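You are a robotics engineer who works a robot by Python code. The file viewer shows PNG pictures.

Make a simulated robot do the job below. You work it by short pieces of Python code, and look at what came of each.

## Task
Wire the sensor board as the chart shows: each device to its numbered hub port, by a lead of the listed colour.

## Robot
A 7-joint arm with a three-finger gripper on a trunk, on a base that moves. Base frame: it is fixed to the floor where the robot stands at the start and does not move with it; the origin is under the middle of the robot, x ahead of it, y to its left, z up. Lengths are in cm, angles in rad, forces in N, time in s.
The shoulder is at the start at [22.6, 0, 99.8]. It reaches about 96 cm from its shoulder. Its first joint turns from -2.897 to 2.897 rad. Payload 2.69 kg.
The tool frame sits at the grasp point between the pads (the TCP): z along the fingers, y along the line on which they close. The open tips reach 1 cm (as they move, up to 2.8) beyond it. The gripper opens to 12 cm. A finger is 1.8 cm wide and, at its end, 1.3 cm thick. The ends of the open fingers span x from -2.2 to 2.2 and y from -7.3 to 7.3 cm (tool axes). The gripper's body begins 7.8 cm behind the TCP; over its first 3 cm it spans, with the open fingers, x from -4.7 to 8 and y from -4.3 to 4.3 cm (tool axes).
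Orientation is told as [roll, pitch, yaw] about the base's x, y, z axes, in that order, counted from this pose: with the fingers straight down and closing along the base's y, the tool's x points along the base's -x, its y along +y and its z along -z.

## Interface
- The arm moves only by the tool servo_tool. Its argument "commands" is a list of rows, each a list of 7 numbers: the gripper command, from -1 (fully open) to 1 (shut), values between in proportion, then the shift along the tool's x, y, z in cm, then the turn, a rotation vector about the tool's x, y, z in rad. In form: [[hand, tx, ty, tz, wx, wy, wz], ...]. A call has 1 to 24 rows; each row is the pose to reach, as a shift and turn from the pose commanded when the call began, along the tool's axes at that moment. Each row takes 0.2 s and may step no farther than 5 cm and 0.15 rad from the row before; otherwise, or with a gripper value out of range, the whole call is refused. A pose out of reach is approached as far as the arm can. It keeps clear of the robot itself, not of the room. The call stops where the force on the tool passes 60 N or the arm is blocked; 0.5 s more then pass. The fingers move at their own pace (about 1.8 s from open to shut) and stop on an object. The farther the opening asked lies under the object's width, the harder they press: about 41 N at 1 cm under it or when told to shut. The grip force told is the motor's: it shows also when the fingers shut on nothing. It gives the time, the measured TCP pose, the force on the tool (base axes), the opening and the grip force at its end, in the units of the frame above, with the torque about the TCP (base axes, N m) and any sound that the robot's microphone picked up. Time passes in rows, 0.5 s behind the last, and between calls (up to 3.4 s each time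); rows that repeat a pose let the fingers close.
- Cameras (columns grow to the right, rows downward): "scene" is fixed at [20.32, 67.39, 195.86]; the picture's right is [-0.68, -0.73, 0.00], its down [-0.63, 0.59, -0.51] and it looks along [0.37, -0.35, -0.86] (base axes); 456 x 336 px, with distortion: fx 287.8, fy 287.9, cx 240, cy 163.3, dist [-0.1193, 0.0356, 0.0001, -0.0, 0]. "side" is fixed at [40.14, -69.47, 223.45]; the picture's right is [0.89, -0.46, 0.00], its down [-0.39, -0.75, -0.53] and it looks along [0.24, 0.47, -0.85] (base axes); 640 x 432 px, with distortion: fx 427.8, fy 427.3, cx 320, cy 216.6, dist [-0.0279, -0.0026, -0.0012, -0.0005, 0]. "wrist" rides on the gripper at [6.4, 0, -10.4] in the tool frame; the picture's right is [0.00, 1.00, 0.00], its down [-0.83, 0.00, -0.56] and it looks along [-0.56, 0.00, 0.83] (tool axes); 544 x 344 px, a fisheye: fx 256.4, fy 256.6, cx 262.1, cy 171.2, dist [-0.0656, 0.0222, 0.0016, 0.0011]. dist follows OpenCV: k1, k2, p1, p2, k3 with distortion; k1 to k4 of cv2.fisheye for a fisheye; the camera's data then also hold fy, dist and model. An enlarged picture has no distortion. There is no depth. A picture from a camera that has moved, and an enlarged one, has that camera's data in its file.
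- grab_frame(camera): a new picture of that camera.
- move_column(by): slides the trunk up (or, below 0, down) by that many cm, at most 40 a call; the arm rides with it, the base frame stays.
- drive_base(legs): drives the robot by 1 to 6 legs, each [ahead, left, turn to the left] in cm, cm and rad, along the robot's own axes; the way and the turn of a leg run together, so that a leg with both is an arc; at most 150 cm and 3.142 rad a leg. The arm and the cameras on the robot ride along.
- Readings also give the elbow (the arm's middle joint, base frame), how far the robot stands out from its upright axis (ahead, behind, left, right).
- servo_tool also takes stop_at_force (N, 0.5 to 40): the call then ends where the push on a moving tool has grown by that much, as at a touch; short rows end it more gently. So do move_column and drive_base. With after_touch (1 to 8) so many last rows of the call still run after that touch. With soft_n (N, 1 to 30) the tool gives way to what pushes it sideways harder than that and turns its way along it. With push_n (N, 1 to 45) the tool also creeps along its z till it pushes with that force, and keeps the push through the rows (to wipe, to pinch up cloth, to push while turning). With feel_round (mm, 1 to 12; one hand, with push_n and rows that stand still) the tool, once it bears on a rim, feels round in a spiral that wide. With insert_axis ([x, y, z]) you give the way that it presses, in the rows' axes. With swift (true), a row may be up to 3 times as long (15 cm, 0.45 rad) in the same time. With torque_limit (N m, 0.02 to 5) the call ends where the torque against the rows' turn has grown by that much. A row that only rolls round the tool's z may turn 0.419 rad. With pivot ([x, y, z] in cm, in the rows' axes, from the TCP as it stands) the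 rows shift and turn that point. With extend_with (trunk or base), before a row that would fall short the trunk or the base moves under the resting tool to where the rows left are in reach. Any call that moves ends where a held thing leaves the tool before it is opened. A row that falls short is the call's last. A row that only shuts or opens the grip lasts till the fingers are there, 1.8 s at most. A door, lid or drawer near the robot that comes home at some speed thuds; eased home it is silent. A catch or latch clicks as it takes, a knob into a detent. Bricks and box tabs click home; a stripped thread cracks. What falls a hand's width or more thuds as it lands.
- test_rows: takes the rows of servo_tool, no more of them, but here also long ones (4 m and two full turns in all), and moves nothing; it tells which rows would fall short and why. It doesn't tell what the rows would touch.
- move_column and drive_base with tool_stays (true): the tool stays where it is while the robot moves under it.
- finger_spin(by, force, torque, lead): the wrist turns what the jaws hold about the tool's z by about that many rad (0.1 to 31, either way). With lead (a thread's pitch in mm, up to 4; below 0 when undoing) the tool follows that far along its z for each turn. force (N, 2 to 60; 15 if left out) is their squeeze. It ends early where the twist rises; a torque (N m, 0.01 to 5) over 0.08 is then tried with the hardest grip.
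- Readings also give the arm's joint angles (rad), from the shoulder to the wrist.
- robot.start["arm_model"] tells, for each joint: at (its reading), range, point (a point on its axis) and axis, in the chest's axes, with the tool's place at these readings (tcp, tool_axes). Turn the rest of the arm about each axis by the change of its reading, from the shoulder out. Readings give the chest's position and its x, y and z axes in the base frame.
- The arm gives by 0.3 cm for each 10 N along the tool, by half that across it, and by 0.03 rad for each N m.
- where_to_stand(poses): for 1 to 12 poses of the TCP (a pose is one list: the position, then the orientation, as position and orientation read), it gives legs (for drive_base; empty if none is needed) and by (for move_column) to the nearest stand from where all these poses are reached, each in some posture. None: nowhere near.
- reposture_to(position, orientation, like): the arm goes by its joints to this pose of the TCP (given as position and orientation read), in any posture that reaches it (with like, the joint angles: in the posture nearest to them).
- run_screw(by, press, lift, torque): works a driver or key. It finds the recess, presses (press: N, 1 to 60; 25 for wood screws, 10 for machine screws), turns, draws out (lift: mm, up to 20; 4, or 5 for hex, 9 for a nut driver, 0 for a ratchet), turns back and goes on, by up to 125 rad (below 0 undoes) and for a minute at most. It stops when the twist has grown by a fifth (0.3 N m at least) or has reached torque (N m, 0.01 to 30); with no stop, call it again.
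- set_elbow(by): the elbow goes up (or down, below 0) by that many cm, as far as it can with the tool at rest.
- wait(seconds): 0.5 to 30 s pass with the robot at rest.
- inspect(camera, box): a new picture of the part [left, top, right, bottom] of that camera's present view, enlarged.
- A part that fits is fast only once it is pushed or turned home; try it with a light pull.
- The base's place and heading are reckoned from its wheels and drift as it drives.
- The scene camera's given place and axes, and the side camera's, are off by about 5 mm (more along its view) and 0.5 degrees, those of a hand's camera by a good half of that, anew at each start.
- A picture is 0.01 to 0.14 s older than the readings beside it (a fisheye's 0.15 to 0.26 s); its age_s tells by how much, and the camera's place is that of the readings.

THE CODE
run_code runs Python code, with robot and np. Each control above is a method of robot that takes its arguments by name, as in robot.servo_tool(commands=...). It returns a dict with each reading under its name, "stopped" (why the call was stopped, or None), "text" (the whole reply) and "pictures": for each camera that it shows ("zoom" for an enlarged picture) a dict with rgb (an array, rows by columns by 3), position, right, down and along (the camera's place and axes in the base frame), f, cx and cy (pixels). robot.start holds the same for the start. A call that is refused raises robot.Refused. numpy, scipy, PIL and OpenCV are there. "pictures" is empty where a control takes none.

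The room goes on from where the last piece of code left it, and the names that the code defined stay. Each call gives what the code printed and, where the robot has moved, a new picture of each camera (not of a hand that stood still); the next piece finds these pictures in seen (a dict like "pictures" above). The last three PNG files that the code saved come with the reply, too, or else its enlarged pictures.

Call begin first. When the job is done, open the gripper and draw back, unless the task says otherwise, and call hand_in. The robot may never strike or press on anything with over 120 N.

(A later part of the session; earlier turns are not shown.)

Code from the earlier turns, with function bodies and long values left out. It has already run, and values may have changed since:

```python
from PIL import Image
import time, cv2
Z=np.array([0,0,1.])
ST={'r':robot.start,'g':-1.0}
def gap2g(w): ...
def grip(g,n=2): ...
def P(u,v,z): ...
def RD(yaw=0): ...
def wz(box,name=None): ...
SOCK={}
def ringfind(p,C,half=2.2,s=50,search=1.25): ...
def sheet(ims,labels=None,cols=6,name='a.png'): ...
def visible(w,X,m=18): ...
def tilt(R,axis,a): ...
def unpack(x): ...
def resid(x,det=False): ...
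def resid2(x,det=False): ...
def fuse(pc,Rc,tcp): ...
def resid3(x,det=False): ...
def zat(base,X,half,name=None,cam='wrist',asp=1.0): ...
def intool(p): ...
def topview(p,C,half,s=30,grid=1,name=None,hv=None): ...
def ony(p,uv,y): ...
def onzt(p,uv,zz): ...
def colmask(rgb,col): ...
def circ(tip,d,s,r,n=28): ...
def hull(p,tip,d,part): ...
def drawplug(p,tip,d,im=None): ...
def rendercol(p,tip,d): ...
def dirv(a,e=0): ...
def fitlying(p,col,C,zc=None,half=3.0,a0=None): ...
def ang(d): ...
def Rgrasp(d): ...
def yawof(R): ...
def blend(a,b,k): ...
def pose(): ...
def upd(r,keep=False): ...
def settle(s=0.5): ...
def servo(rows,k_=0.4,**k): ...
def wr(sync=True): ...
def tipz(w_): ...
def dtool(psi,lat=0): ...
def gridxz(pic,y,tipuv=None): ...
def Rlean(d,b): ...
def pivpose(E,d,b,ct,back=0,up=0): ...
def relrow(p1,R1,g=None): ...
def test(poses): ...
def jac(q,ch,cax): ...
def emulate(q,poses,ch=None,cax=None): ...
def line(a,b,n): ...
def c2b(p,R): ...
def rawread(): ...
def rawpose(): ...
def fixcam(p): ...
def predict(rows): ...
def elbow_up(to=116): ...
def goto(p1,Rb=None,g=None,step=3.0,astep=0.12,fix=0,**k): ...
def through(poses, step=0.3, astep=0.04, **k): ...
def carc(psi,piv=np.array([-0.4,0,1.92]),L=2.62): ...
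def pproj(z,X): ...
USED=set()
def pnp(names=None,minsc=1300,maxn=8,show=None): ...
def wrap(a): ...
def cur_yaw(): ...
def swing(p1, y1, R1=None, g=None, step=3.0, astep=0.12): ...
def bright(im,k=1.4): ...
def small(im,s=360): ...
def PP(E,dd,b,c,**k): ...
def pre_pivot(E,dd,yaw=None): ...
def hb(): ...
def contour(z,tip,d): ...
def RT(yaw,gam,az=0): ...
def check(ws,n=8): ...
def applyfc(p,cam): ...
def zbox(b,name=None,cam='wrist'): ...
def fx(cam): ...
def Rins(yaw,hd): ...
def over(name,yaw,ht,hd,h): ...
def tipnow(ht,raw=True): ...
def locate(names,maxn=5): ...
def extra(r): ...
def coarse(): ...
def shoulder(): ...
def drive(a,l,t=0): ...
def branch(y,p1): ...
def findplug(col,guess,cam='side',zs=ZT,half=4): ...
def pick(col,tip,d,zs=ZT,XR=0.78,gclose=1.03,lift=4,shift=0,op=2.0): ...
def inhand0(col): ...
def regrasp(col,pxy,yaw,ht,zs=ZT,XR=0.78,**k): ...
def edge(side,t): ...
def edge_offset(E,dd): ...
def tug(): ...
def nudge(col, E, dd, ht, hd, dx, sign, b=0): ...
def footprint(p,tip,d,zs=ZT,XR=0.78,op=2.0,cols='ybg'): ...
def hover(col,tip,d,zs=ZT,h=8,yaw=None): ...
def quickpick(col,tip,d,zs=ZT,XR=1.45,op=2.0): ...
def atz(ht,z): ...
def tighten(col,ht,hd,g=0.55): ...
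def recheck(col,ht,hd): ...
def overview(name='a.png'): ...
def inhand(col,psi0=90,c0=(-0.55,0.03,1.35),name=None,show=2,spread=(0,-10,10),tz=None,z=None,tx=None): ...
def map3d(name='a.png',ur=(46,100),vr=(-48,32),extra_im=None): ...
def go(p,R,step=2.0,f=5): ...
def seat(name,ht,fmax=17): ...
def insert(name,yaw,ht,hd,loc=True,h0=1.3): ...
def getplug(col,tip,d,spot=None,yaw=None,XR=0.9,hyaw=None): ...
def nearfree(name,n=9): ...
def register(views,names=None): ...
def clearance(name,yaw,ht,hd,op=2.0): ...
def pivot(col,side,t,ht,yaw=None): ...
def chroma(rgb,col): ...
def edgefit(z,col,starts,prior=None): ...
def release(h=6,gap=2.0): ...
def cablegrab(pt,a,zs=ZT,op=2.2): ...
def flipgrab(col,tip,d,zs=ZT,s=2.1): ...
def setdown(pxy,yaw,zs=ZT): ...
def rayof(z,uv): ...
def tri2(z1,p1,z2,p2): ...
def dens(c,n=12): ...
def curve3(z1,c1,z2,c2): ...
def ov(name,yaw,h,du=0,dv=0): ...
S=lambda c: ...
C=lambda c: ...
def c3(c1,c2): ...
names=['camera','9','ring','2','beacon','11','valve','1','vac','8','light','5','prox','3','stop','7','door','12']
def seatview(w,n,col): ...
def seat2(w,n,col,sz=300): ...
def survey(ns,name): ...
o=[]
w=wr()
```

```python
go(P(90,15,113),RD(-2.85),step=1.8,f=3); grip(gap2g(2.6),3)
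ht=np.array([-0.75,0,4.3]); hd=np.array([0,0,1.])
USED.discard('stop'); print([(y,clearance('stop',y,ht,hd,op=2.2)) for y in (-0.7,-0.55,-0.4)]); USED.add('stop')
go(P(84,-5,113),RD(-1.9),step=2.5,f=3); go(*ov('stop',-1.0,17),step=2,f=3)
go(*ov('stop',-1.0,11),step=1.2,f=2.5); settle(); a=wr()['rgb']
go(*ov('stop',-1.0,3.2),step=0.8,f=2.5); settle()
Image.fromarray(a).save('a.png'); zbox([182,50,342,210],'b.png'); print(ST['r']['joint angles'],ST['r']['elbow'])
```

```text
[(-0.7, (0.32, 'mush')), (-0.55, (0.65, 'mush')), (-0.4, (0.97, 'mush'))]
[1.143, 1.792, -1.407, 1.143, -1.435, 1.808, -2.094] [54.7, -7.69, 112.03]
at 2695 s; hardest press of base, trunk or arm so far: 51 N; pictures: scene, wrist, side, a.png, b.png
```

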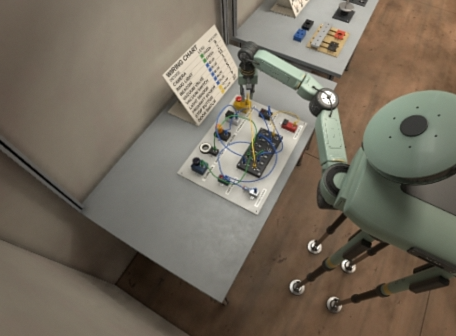

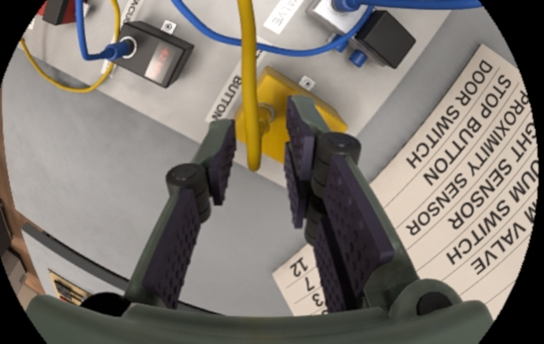

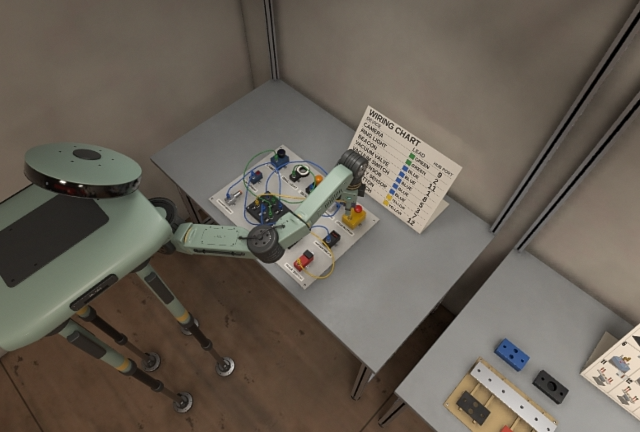

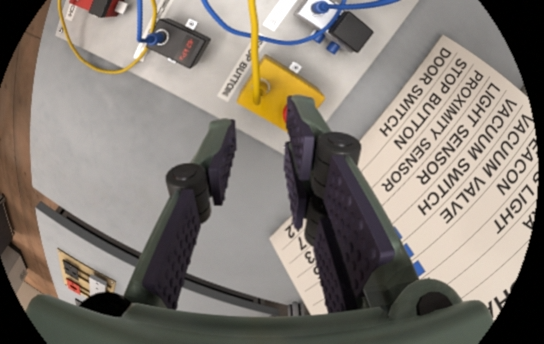

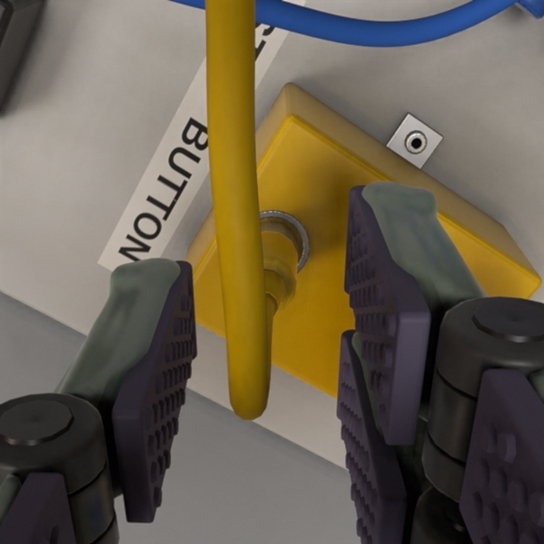

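```python
go(*ov('stop',-0.42,3.0),step=0.8,f=2.5); grip(gap2g(2.1),3); upd(settle()); goto(*ov('stop',-0.42,3.0),k_=0); settle(); print(pose()[1].T@(SOCK['stop']-rawpose()[0]))
r=goto(*ov('stop',-0.42,-0.75),step=0.4,stop_at_force=2.5); r2=settle(); print(r['stopped'],r2['mean force'])
p,R=rawpose(); print(R.T@(SOCK['stop']-p))
zbox([202,95,322,215],'a.png'); zbox([330,190,380,235],'b.png',cam='side')
```

```text
[-0.688 -0.053  7.424]
None [0.06, 0.03, 0.15]
[-0.833 -0.006  3.622]
at 2702 s; hardest press of base, trunk or arm so far: 51 N; pictures: scene, wrist, side, a.png, b.png
```

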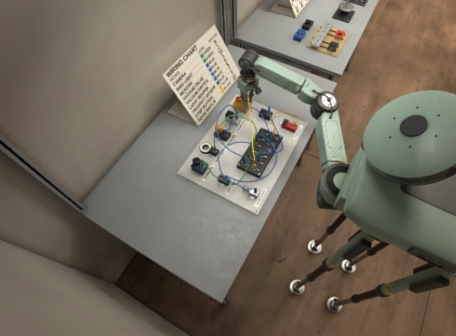

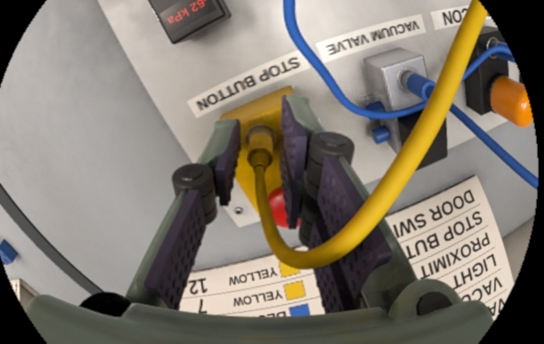

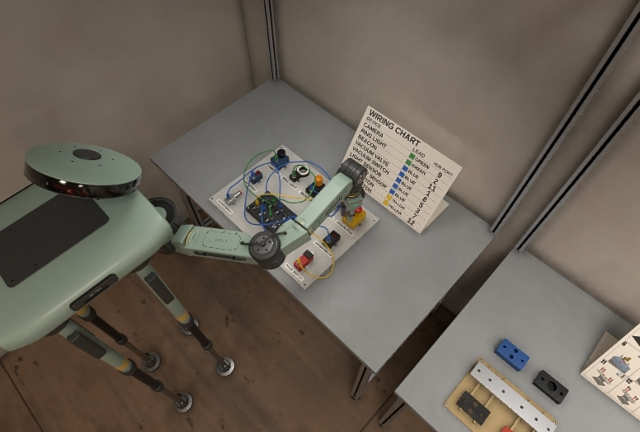

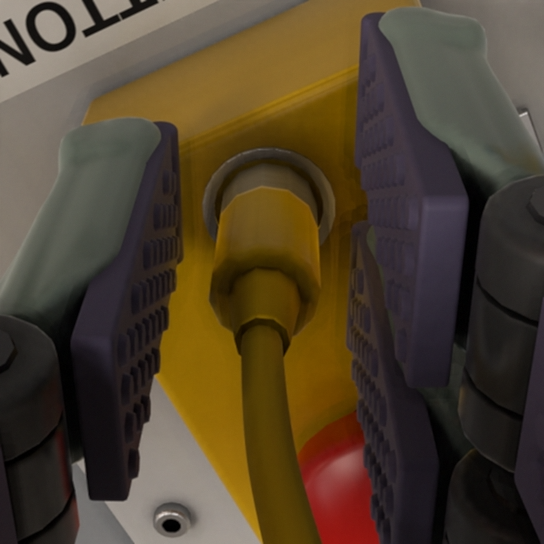

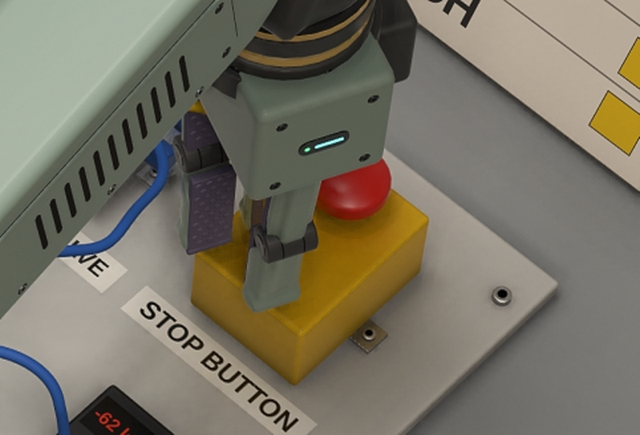

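```python
servo([[ST['g'],-0.08,0,0.1,0,0,0]]*2,k_=0)
r=grip(gap2g(1.0),3); r=settle(); F=np.array(r['mean force']); print(r['finger_gap'],r['gripper_force'],F)
r=grip(gap2g(0.5),3); r=settle(); F=np.array(r['mean force']); print(r['finger_gap'],r['gripper_force'],F); z0=rawpose()[0][2]
for k in range(12):
    r=servo([[ST['g'],0,0,0.11,0,0,0]]*3,k_=0); F=np.array(r.get('mean force',r['force'])); print(round(rawpose()[0][2]-z0,3),F,extra(r))
    if F[2]>12.5 or np.hypot(F[0],F[1])>6: break
servo([[ST['g'],0,0,-max(F[2],0)*0.04,0,0,0]]*3,k_=0); r=settle(); print('eased',round(rawpose()[0][2]-z0,3),r['mean force'])
r=grip(gap2g(2.1),3); upd(r); p,R=pose()
go(p+Z*2.4,R,step=0.6,f=2.5)
go(*ov('stop',-1.05,2.2),step=0.6,f=2.5)
go(*ov('stop',-1.05,15),step=1.0,f=2.5); settle(); zbox([320,180,390,240],'b.png',cam='side')
```

```text
1.33 9.0 [-0.34 -0.22 -0.02]
1.33 22.8 [-0.17  0.25  0.23]
0.0 [1.88 1.45 2.3 ] []
0.0 [1.92 1.57 2.55] []
-0.01 [2.56 1.89 5.79] []
-0.01 [2.2  1.59 6.73] []
-0.05 [1.17 0.32 9.  ] []
-0.05 [ 0.41  2.27 11.04] []
-0.04 [ 1.18  0.24 13.02] []
eased -0.03 [1.59, 0.52, 3.5]
SHORT 0.6332456079595113 0.0 [1.155, 1.758, -1.41, 1.166, -1.461, 1.794, -2.67]
at 2723 s; hardest press of base, trunk or arm so far: 51 N; pictures: scene, wrist, side, b.png
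```

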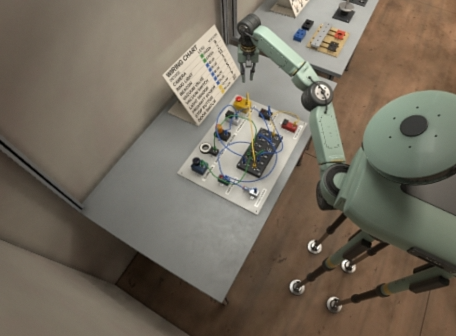

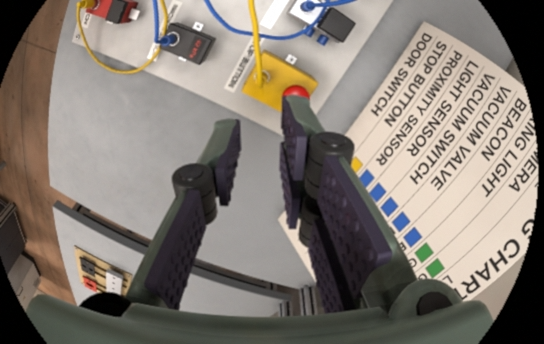

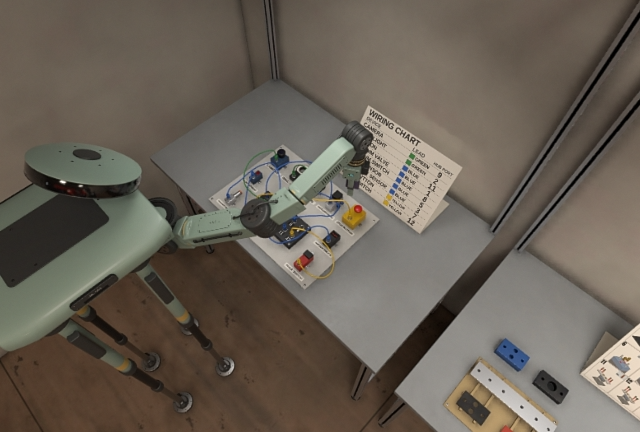

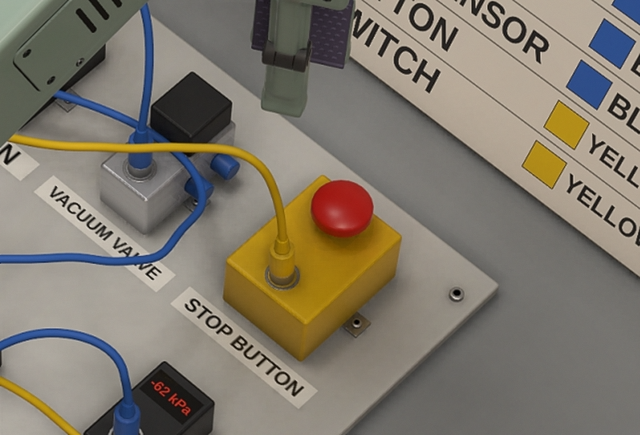

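```python
go(P(83,-20,113),RD(-1.3),step=2,f=3); go(P(86,12,113),RD(-2.5),step=2.5,f=3); go(P(91,14,100),RD(-2.85),step=1.5,f=2.5); settle(); w=wr()
n_=seat2(w,'stop','y',480); sheet([o[-1][0],n_[0]],['before','after'],name='a.png')
go(P(88,20,113),RD(-2.85),step=2,f=3); goto(P(66,40,114),RD(-2.6)); goto(P(46,52,114),RD(-2.4)); r=grip(-1,8); upd(r); r=settle(3); print(r['finger_gap'],r['force'],r['elbow']); print(r['text'].split('\n')[-3:])
zbox([205,135,390,295],'b.png',cam='side')
s=fx('side'); ims=[]
for n in names:
    z=zat(s,SOCK[n]+Z*1.0,3.0,cam='side'); im=z['rgb']; h,w_=im.shape[:2]; ims.append(cv2.resize(bright(im[:,(w_-h)//2:(w_+h)//2],1.5),(220,220),interpolation=cv2.INTER_AREA))
sheet(ims,names,cols=6,name='c.png')
```

```text
SHORT 0.5539839710921729 0.004941068343981374 [1.037, 2.023, -1.325, 1.004, -1.292, 2.004, -1.744]
SHORT 0.6280265558204706 0.00605673004814297 [0.585, 2.154, -1.44, 1.15, -1.066, 1.906, 0.058]
11.97 [-0.9, 0.7, 0.0] [48.3, 37.49, 123.43]
['chest axes: [[0.9465, 0.3228, 0.0], [-0.3228, 0.9465, 0.0], [0.0, 0.0, 1.0]]', 'hardest press of base, trunk or arm so far: 51 N', 'stops so far: 1']
at 2764 s; hardest press of base, trunk or arm so far: 51 N; pictures: scene, wrist, side, a.png, b.png, c.png
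```

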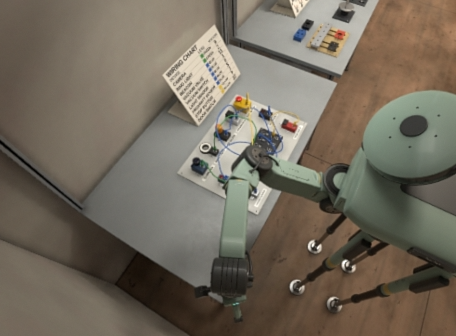

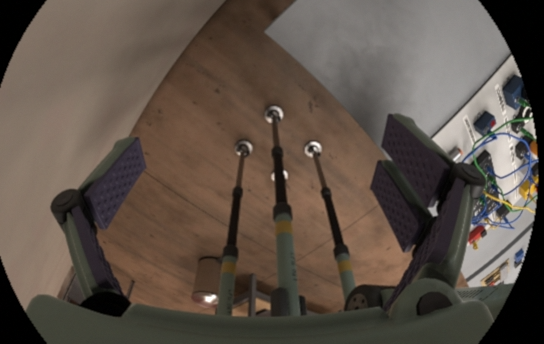

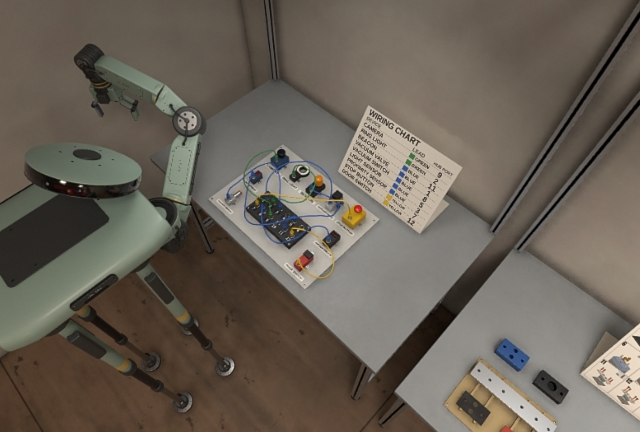

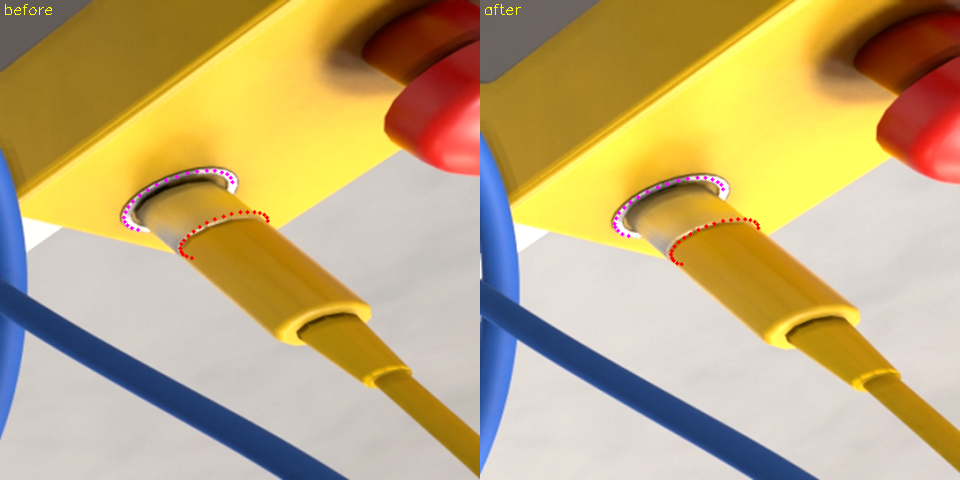

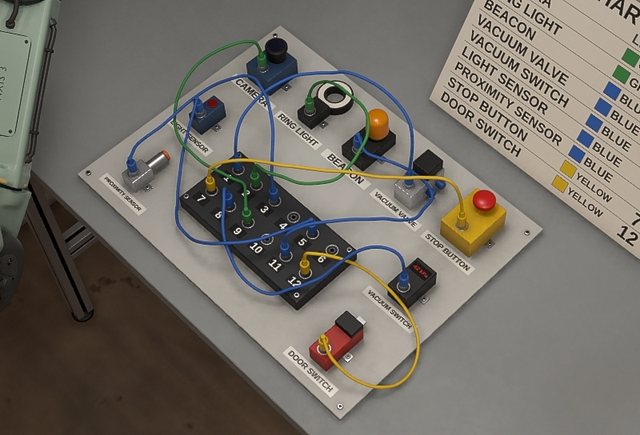

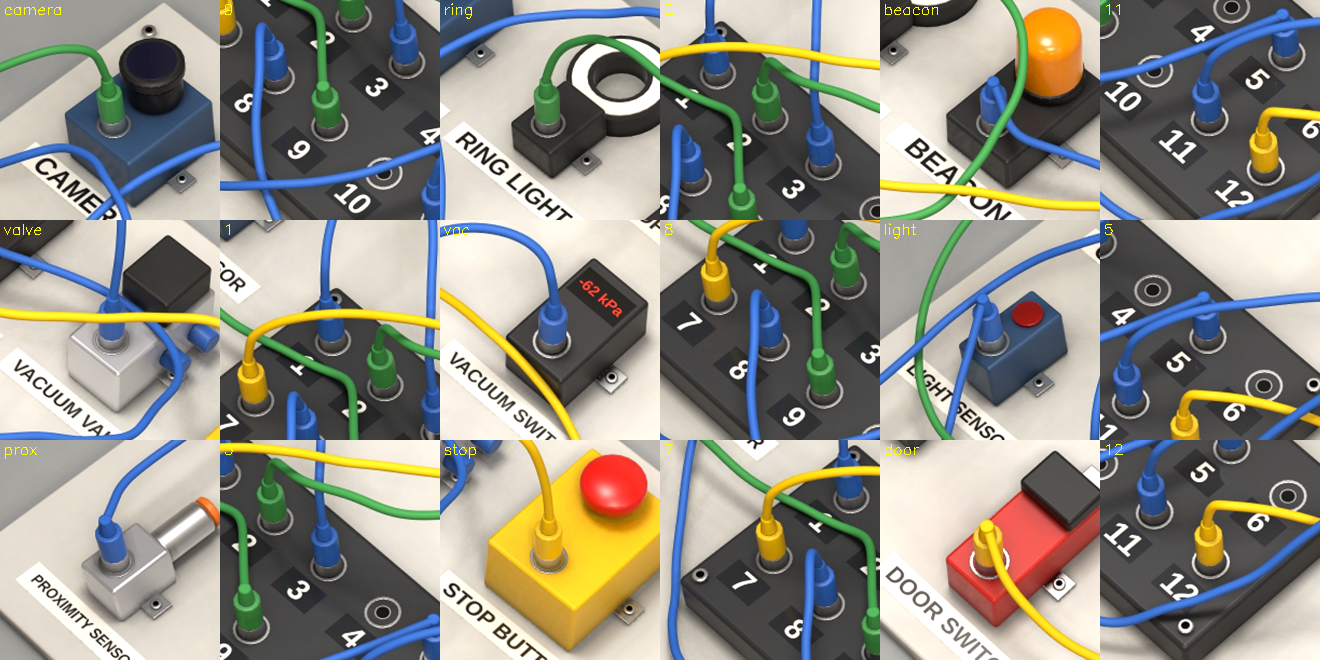

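Request:
hand_in()

```text
Handed in.
```

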